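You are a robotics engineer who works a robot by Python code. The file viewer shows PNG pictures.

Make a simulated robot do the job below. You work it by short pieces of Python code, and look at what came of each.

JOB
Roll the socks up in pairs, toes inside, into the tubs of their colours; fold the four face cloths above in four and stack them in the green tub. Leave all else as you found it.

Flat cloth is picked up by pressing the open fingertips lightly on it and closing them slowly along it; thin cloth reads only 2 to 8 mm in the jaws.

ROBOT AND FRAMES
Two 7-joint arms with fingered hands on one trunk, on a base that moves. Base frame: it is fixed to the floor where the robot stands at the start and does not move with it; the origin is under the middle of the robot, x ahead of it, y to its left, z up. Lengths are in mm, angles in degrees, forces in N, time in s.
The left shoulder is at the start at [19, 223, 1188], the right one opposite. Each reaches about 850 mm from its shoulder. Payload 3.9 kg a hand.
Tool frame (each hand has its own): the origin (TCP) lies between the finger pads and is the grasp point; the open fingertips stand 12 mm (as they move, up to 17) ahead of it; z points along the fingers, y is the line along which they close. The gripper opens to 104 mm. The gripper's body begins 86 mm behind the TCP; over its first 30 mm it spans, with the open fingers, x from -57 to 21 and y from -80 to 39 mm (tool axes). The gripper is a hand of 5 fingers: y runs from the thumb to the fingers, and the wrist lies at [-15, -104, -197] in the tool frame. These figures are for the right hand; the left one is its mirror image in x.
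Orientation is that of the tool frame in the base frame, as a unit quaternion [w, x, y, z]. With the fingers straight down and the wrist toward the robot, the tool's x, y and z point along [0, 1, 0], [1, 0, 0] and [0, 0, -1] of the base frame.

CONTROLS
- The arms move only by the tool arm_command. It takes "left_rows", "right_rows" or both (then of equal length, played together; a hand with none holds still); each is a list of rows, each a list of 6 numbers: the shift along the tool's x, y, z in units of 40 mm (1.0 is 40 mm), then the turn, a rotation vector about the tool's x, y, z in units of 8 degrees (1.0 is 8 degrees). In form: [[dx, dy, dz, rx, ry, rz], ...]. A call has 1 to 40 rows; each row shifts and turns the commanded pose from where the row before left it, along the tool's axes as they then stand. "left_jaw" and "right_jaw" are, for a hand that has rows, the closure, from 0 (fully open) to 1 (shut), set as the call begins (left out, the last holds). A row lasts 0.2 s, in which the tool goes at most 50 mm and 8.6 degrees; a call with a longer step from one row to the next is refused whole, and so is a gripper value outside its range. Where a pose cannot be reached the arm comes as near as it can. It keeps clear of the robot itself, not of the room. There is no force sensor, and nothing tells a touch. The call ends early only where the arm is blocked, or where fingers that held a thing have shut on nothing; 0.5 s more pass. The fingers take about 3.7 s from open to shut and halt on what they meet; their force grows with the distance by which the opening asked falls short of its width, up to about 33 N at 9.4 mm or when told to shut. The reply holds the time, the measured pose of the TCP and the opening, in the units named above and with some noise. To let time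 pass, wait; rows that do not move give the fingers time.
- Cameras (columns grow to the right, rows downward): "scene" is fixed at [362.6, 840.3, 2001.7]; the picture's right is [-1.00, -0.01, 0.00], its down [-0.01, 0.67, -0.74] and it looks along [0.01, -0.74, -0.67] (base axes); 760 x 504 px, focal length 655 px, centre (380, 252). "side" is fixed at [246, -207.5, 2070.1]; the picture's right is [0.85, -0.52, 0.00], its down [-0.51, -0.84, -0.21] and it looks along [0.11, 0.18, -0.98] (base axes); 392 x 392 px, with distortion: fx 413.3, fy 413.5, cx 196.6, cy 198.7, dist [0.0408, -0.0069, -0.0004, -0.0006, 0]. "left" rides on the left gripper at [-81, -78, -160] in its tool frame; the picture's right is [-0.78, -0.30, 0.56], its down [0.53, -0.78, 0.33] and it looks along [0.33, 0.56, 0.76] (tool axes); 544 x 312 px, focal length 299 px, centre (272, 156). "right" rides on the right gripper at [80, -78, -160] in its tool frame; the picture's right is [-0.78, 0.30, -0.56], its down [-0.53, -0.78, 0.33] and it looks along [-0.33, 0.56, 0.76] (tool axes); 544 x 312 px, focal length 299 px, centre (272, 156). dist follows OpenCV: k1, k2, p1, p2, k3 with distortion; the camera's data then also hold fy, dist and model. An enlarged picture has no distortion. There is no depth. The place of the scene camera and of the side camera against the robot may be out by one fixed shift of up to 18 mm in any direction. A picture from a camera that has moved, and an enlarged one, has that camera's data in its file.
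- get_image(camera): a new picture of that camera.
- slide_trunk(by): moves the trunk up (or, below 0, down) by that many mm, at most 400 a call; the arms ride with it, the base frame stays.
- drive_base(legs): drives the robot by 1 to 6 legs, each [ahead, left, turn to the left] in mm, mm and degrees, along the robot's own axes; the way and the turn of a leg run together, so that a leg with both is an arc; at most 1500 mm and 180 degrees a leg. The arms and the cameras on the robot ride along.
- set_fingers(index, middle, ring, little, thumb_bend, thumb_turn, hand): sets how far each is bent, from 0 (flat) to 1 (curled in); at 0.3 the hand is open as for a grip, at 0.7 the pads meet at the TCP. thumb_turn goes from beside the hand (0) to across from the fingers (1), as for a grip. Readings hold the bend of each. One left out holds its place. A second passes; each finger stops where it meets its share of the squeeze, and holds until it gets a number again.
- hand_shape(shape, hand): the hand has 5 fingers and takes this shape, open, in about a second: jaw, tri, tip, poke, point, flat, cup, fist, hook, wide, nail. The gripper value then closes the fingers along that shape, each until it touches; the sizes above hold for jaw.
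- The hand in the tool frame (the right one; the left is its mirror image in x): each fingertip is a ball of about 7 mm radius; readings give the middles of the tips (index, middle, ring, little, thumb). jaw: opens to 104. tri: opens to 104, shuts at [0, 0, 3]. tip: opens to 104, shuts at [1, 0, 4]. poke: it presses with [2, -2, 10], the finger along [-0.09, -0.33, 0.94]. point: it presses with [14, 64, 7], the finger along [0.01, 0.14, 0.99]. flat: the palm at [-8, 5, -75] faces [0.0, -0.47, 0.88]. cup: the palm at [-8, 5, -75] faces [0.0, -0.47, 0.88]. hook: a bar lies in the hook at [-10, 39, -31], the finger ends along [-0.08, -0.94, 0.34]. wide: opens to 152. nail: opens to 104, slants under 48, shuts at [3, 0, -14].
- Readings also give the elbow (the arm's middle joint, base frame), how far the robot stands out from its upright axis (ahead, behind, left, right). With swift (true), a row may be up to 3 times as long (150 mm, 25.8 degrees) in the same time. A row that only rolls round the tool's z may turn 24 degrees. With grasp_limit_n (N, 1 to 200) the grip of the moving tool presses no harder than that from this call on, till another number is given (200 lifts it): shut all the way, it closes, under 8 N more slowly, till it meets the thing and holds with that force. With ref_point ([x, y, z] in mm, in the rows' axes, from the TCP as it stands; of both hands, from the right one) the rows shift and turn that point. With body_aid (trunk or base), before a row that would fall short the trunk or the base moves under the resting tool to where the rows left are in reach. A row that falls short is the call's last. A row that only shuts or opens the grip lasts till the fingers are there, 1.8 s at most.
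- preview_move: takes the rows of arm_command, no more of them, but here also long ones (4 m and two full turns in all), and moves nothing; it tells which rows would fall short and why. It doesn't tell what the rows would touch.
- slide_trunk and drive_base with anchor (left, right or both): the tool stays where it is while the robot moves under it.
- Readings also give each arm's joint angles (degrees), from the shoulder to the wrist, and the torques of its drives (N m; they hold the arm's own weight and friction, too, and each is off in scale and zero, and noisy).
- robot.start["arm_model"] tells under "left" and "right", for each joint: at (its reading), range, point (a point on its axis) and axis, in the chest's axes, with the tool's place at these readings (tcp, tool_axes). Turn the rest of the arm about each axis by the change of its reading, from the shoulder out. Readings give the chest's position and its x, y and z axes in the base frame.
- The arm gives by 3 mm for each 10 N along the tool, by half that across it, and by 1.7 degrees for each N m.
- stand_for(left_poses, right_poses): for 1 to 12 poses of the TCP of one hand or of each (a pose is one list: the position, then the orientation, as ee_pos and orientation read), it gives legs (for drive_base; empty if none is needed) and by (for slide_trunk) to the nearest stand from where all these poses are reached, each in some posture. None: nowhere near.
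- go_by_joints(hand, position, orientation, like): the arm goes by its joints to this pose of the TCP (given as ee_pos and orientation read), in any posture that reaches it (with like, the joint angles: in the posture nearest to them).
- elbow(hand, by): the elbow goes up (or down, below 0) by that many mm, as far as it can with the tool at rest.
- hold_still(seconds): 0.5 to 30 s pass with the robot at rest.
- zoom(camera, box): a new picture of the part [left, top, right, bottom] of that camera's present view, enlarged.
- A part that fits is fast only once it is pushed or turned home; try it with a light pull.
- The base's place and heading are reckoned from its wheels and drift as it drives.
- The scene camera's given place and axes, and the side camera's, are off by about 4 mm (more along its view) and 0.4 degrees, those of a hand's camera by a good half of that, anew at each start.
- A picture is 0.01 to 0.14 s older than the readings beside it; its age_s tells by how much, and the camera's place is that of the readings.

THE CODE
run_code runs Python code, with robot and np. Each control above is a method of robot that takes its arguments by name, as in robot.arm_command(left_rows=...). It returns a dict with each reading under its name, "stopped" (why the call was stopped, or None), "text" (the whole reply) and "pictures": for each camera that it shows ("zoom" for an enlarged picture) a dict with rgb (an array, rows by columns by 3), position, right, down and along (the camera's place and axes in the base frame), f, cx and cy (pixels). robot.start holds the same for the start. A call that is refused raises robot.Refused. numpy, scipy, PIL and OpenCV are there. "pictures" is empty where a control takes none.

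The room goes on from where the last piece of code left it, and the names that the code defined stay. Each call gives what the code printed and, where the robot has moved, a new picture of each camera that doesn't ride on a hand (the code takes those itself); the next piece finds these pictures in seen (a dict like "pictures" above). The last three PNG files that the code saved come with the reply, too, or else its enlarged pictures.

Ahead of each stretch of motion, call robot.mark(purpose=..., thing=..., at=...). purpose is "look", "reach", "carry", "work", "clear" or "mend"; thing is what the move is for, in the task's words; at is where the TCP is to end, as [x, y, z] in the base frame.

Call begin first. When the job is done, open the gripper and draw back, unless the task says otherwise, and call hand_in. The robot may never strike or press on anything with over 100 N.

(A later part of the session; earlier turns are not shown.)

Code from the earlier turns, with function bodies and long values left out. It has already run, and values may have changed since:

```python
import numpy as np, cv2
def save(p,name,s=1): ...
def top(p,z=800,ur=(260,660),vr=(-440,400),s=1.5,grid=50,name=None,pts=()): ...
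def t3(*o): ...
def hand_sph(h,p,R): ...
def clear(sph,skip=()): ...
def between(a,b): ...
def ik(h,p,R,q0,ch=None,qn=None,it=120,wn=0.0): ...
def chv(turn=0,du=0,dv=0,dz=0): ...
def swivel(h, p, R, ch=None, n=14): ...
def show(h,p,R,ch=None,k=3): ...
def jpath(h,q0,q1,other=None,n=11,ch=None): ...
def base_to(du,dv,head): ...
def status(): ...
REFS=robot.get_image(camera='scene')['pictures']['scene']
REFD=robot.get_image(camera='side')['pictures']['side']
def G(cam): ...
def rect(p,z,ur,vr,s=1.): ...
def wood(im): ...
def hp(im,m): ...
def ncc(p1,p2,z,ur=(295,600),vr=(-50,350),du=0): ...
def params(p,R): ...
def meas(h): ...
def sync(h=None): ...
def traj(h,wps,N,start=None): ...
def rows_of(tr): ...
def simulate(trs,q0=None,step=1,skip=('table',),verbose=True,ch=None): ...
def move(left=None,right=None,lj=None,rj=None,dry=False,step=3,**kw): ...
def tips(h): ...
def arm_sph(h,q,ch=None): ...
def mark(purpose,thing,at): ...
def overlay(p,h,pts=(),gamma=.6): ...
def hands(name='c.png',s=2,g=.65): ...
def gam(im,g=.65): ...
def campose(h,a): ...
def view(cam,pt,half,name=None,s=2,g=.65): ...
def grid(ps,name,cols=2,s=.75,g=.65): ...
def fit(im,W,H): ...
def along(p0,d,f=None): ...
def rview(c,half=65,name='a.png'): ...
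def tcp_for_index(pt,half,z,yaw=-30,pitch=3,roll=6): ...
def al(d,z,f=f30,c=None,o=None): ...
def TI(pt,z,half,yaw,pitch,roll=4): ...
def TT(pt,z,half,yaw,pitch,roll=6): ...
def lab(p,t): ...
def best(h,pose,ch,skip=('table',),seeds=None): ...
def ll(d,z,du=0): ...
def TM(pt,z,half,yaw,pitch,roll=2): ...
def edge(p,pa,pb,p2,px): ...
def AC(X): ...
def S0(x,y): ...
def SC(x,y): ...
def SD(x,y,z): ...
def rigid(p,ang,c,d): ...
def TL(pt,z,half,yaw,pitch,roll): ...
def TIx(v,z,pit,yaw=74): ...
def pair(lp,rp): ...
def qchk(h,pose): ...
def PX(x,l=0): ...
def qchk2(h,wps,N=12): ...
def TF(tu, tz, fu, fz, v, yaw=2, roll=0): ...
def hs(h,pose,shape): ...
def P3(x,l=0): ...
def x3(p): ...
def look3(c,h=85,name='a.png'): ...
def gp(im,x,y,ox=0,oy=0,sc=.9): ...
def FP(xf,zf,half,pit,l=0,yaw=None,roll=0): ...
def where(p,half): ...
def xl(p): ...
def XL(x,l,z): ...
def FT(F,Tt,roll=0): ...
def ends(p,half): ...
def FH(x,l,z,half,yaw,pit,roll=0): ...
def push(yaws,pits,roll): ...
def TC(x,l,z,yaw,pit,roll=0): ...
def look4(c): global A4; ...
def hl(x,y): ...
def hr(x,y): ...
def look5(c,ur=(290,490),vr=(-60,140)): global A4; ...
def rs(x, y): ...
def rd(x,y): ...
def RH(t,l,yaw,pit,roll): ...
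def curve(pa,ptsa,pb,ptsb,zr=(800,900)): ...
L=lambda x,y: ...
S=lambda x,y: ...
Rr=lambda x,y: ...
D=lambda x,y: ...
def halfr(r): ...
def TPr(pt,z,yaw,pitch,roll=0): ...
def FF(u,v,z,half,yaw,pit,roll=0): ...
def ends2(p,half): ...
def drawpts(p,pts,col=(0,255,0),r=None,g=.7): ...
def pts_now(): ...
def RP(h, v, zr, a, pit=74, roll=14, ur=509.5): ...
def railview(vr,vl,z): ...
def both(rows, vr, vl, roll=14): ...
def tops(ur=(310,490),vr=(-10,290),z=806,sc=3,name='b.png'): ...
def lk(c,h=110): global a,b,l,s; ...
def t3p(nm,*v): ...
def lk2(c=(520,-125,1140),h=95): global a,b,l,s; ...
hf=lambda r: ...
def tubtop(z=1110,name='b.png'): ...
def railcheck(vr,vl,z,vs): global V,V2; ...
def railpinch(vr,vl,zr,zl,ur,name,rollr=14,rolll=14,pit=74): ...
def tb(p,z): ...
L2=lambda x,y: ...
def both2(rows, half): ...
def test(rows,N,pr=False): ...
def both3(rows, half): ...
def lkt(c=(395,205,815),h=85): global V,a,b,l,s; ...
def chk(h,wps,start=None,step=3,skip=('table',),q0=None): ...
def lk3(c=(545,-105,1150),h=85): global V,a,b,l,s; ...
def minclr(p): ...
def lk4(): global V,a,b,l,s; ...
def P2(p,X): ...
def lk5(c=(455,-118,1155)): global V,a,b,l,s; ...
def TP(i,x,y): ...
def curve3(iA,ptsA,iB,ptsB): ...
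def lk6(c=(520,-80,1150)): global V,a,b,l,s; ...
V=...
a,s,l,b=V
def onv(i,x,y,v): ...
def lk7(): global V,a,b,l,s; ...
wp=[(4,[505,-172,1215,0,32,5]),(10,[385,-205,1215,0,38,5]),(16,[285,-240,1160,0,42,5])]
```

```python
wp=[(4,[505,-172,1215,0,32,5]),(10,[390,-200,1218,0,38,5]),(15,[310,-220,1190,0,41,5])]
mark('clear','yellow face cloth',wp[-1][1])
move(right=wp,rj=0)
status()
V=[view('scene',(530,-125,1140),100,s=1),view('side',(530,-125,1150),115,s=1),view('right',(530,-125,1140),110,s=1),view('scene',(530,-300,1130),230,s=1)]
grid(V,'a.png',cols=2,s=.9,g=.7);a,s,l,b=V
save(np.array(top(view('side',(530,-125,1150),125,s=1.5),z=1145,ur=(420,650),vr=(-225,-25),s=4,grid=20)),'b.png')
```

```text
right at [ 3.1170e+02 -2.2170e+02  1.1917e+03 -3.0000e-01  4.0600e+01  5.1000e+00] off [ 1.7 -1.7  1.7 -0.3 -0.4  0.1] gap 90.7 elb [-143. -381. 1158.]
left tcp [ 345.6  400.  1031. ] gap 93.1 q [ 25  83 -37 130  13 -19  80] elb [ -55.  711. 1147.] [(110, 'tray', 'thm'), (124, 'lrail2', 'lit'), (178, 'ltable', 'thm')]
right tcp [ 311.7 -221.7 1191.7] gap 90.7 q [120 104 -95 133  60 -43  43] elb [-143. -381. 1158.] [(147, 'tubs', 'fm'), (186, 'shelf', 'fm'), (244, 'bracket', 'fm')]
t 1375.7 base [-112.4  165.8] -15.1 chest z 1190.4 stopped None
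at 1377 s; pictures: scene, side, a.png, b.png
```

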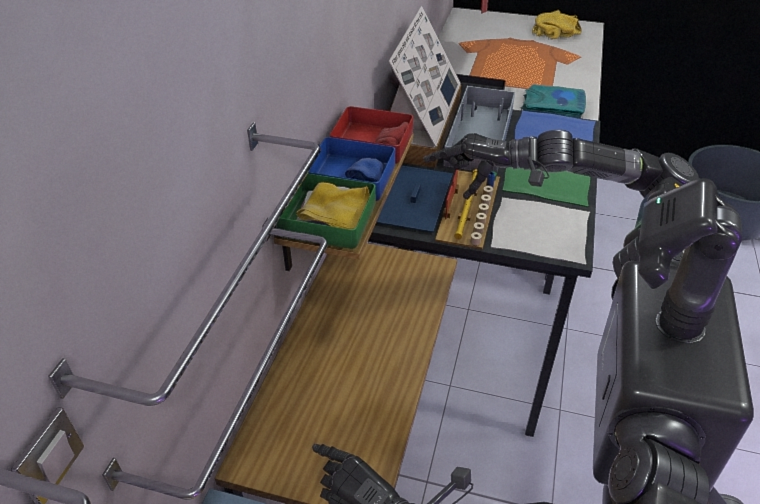

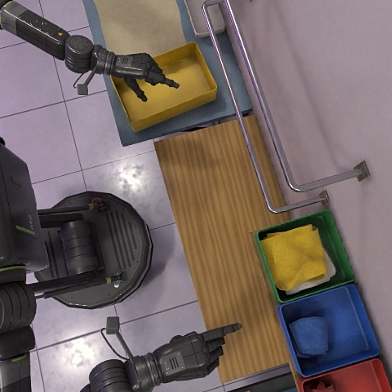

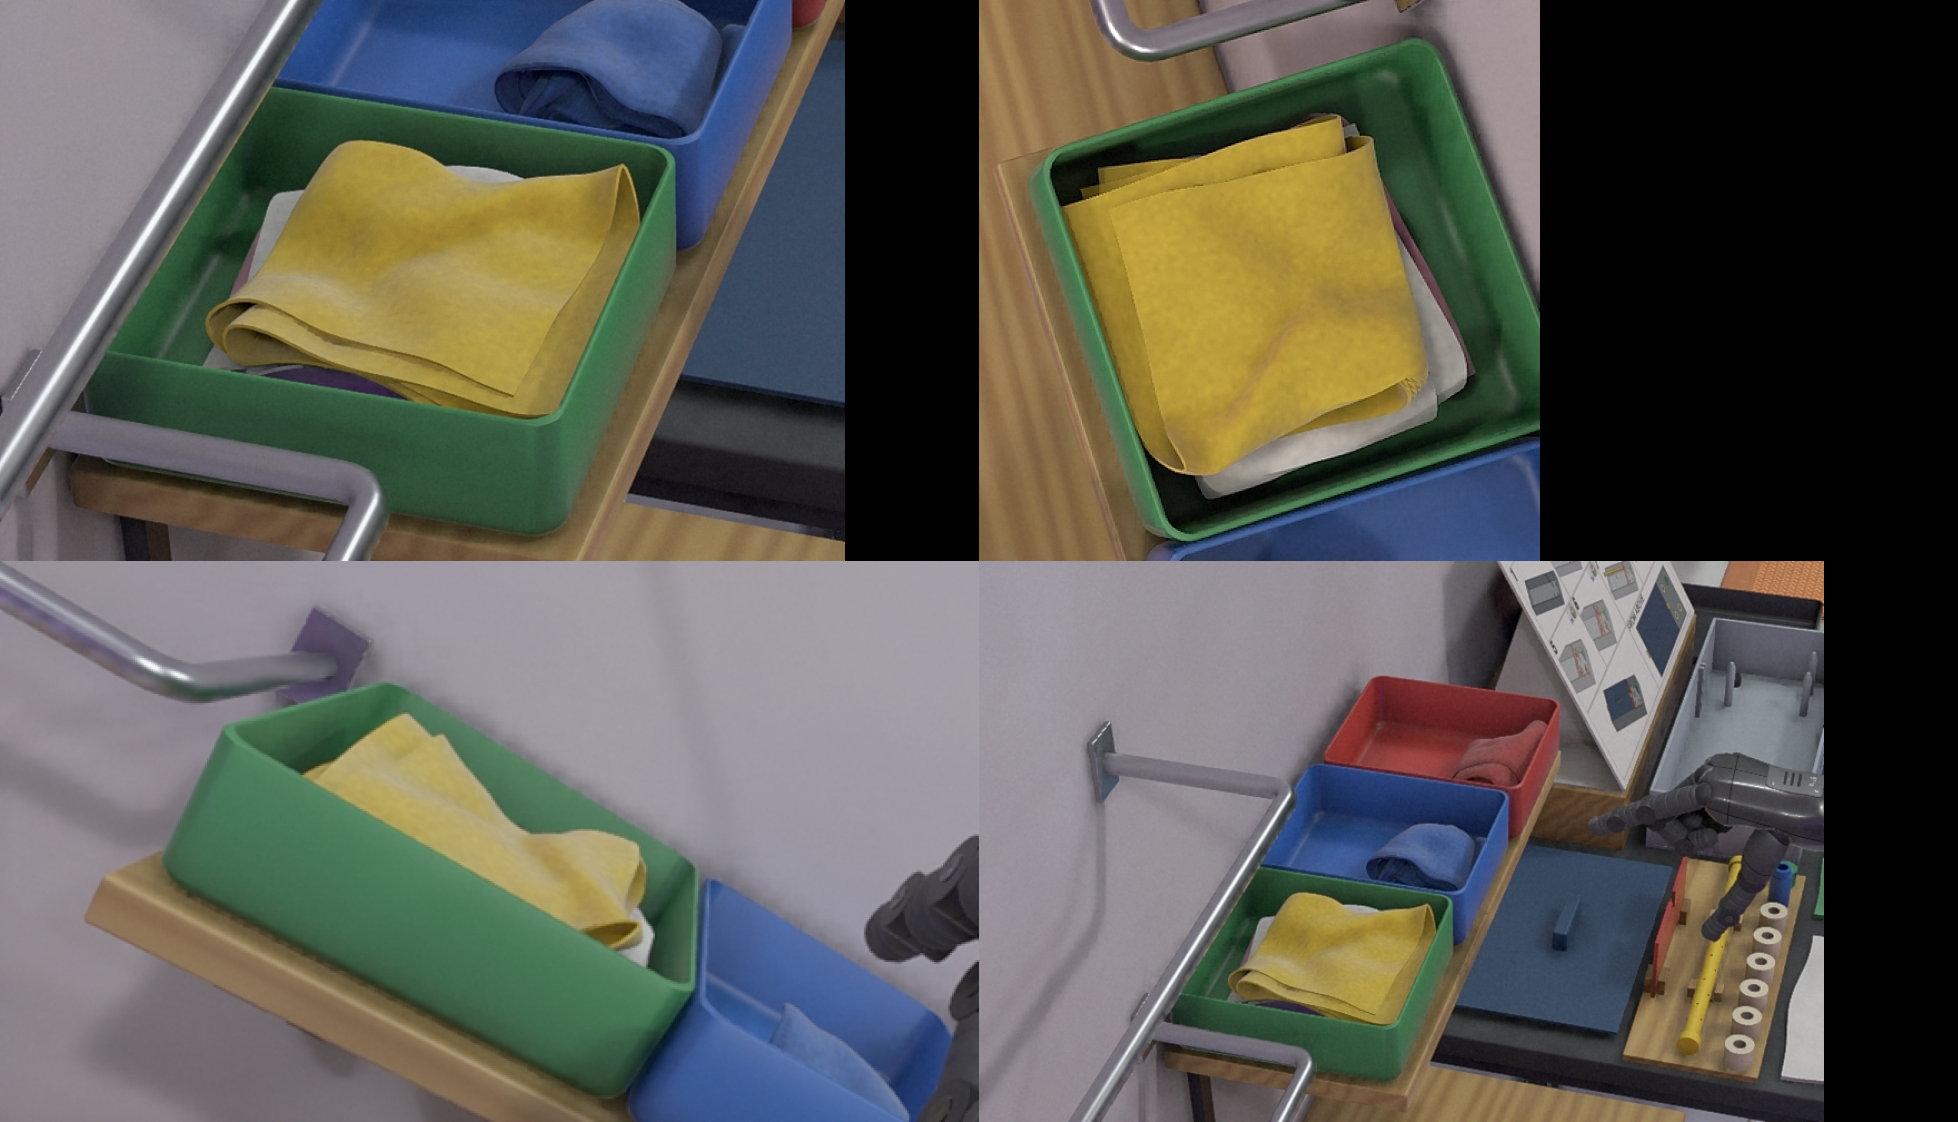

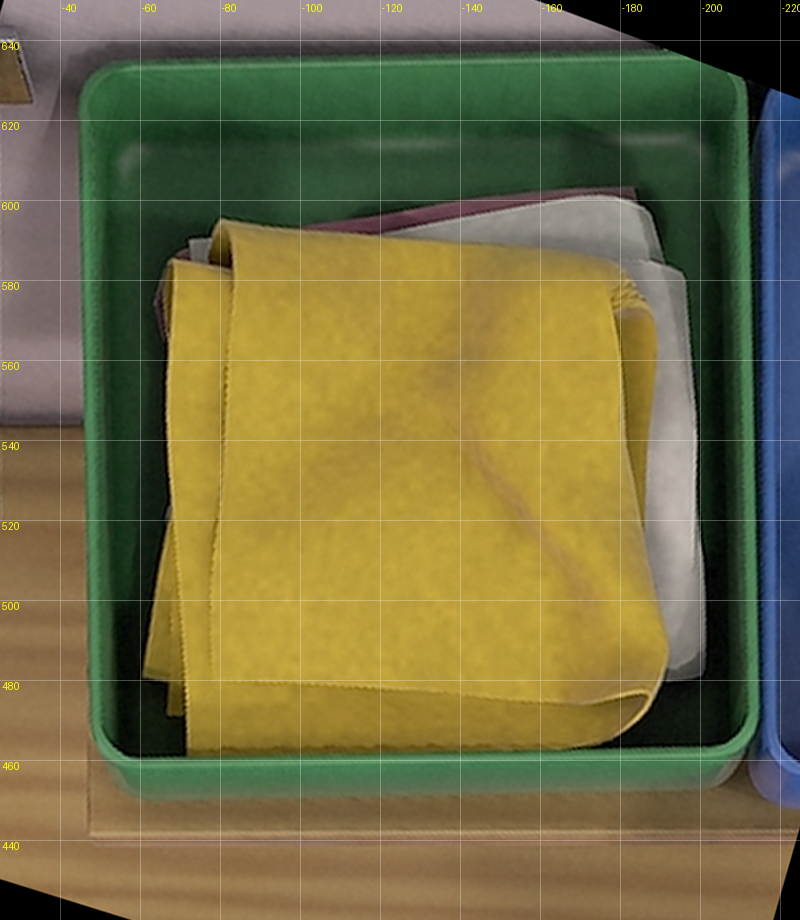

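```python
V=[view('scene',(510,-295,1125),70,s=1),view('side',(520,-295,1125),95,s=1),view('scene',(500,-455,1125),65,s=1),view('side',(520,-440,1125),95,s=1)]
grid(V,'a.png',cols=2,s=.9,g=.7)
st=robot.start['pictures']
sc=robot.get_image(camera='scene')['pictures']['scene']['rgb'];sd=robot.get_image(camera='side')['pictures']['side']['rgb']
A=np.hstack([st['scene']['rgb'],sc]);A=cv2.resize(A,None,fx=1.28,fy=1.28,interpolation=cv2.INTER_CUBIC)
save(A,'b.png')
Bm=np.hstack([st['side']['rgb'],sd]);Bm=cv2.resize(Bm,None,fx=2.2,fy=2.2,interpolation=cv2.INTER_CUBIC)
save(Bm,'c.png')
```

```text
at 1381 s; pictures: a.png, b.png, c.png
```

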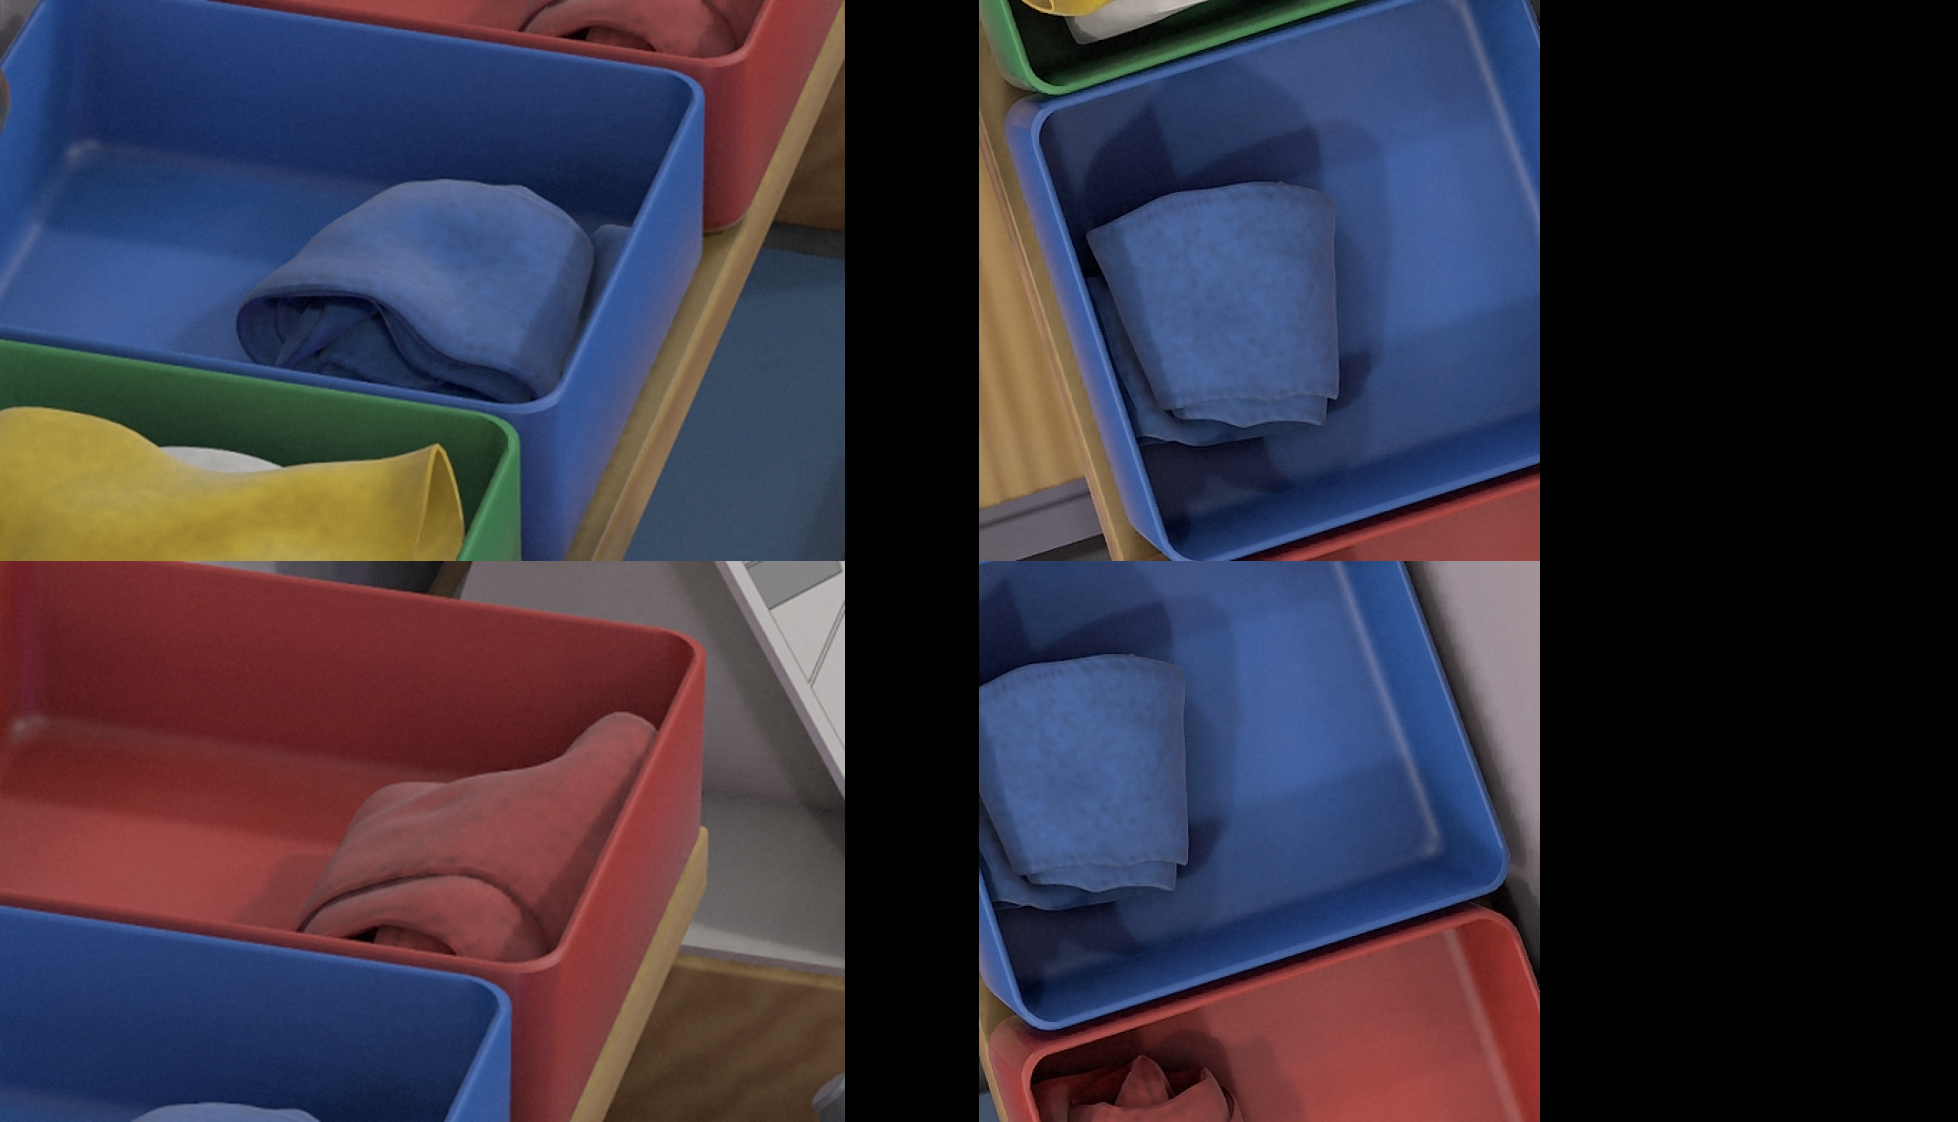

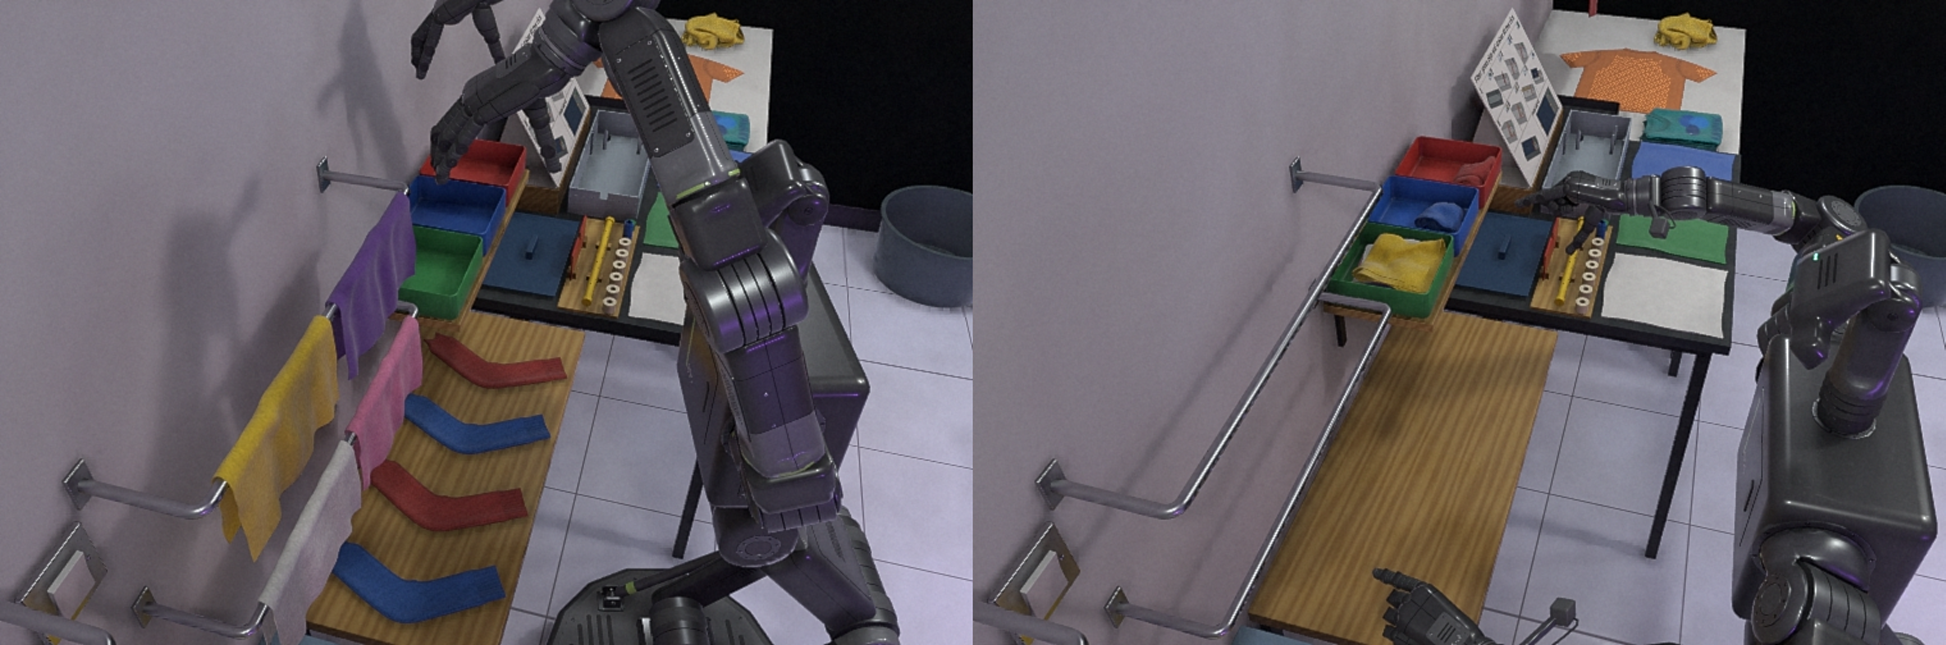

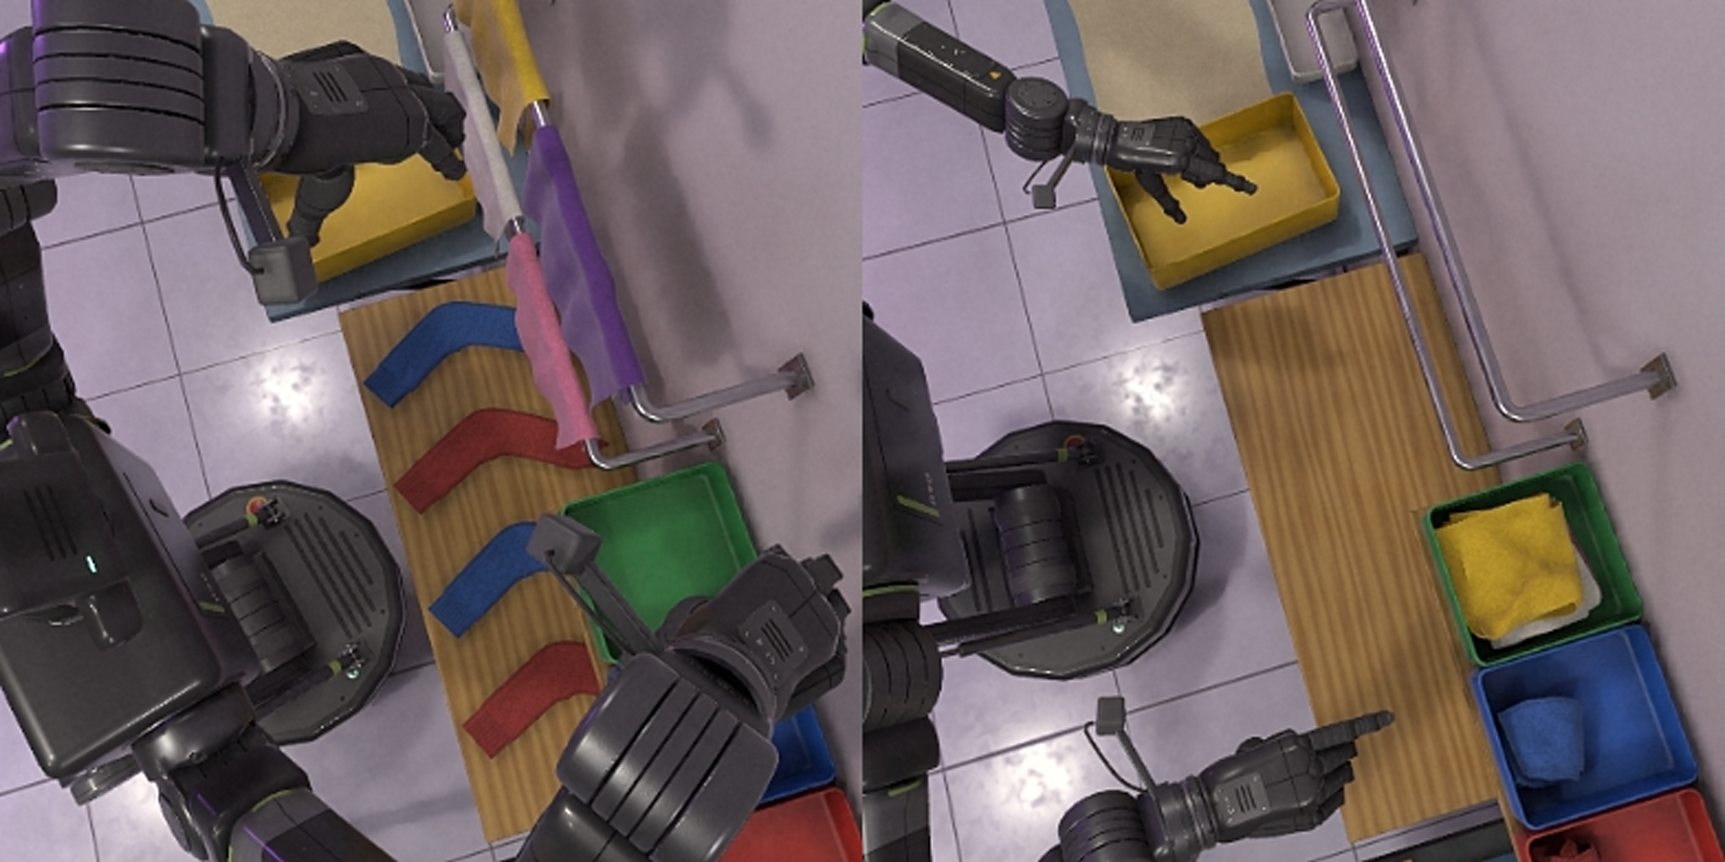

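```python
V=[view('scene',(495,-455,1125),42,s=1),view('side',(495,-400,1120),50,s=1),view('scene',(500,-295,1120),45,s=1),view('left',(520,-125,1140),150,s=1)]
grid(V,'a.png',cols=2,s=.9,g=.6)
print(type(REFS),type(REFD))
status()
```

```text
<class 'dict'> <class 'dict'>
left tcp [ 345.6  400.  1031. ] gap 93.1 q [ 25  83 -37 130  13 -19  80] elb [ -55.  711. 1147.] [(110, 'tray', 'thm'), (124, 'lrail2', 'lit'), (178, 'ltable', 'thm')]
right tcp [ 311.7 -221.7 1191.7] gap 90.7 q [120 104 -95 133  60 -43  43] elb [-143. -381. 1158.] [(147, 'tubs', 'fm'), (186, 'shelf', 'fm'), (244, 'bracket', 'fm')]
t 1375.7 base [-112.4  165.8] -15.1 chest z 1190.4 stopped None
at 1383 s; pictures: a.png
```

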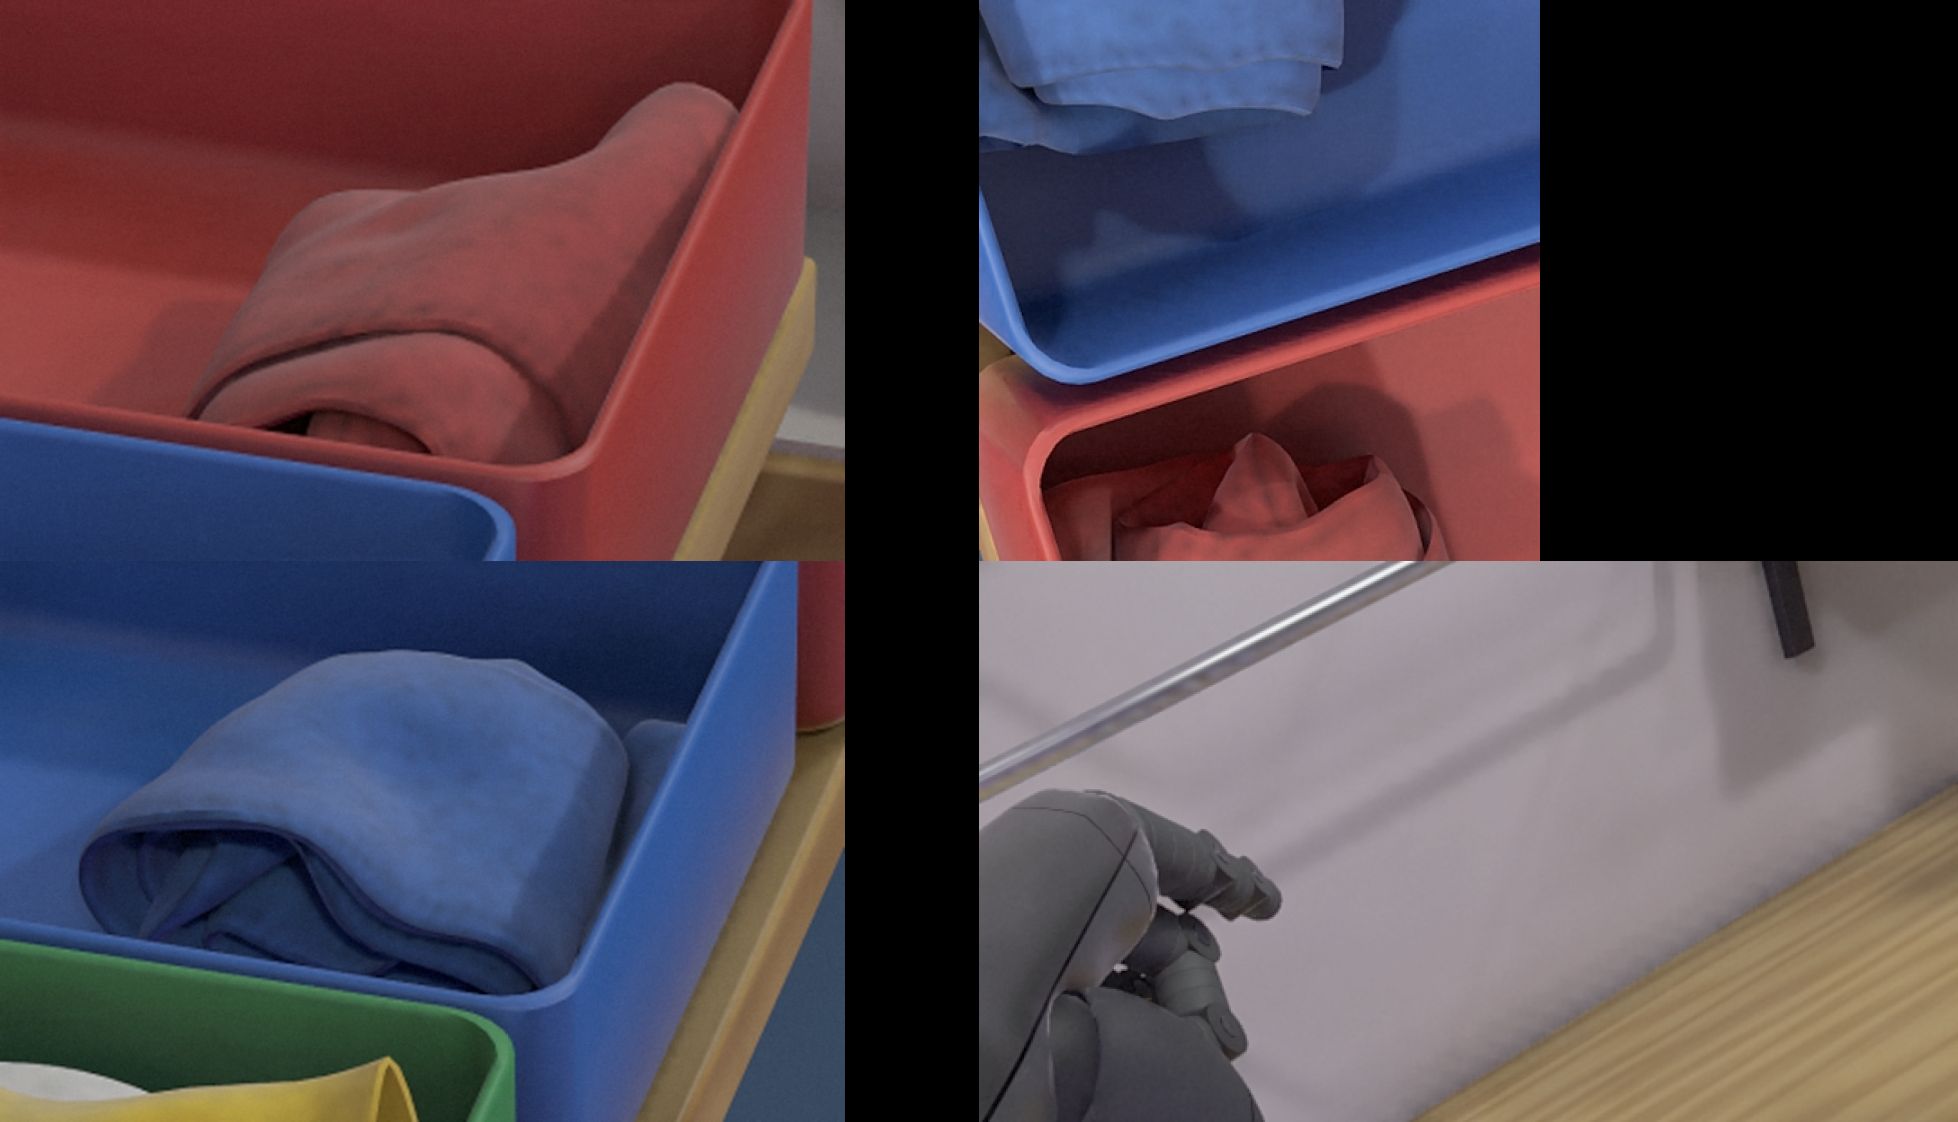

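Request:
hand_in()

```text
Handed in.
```

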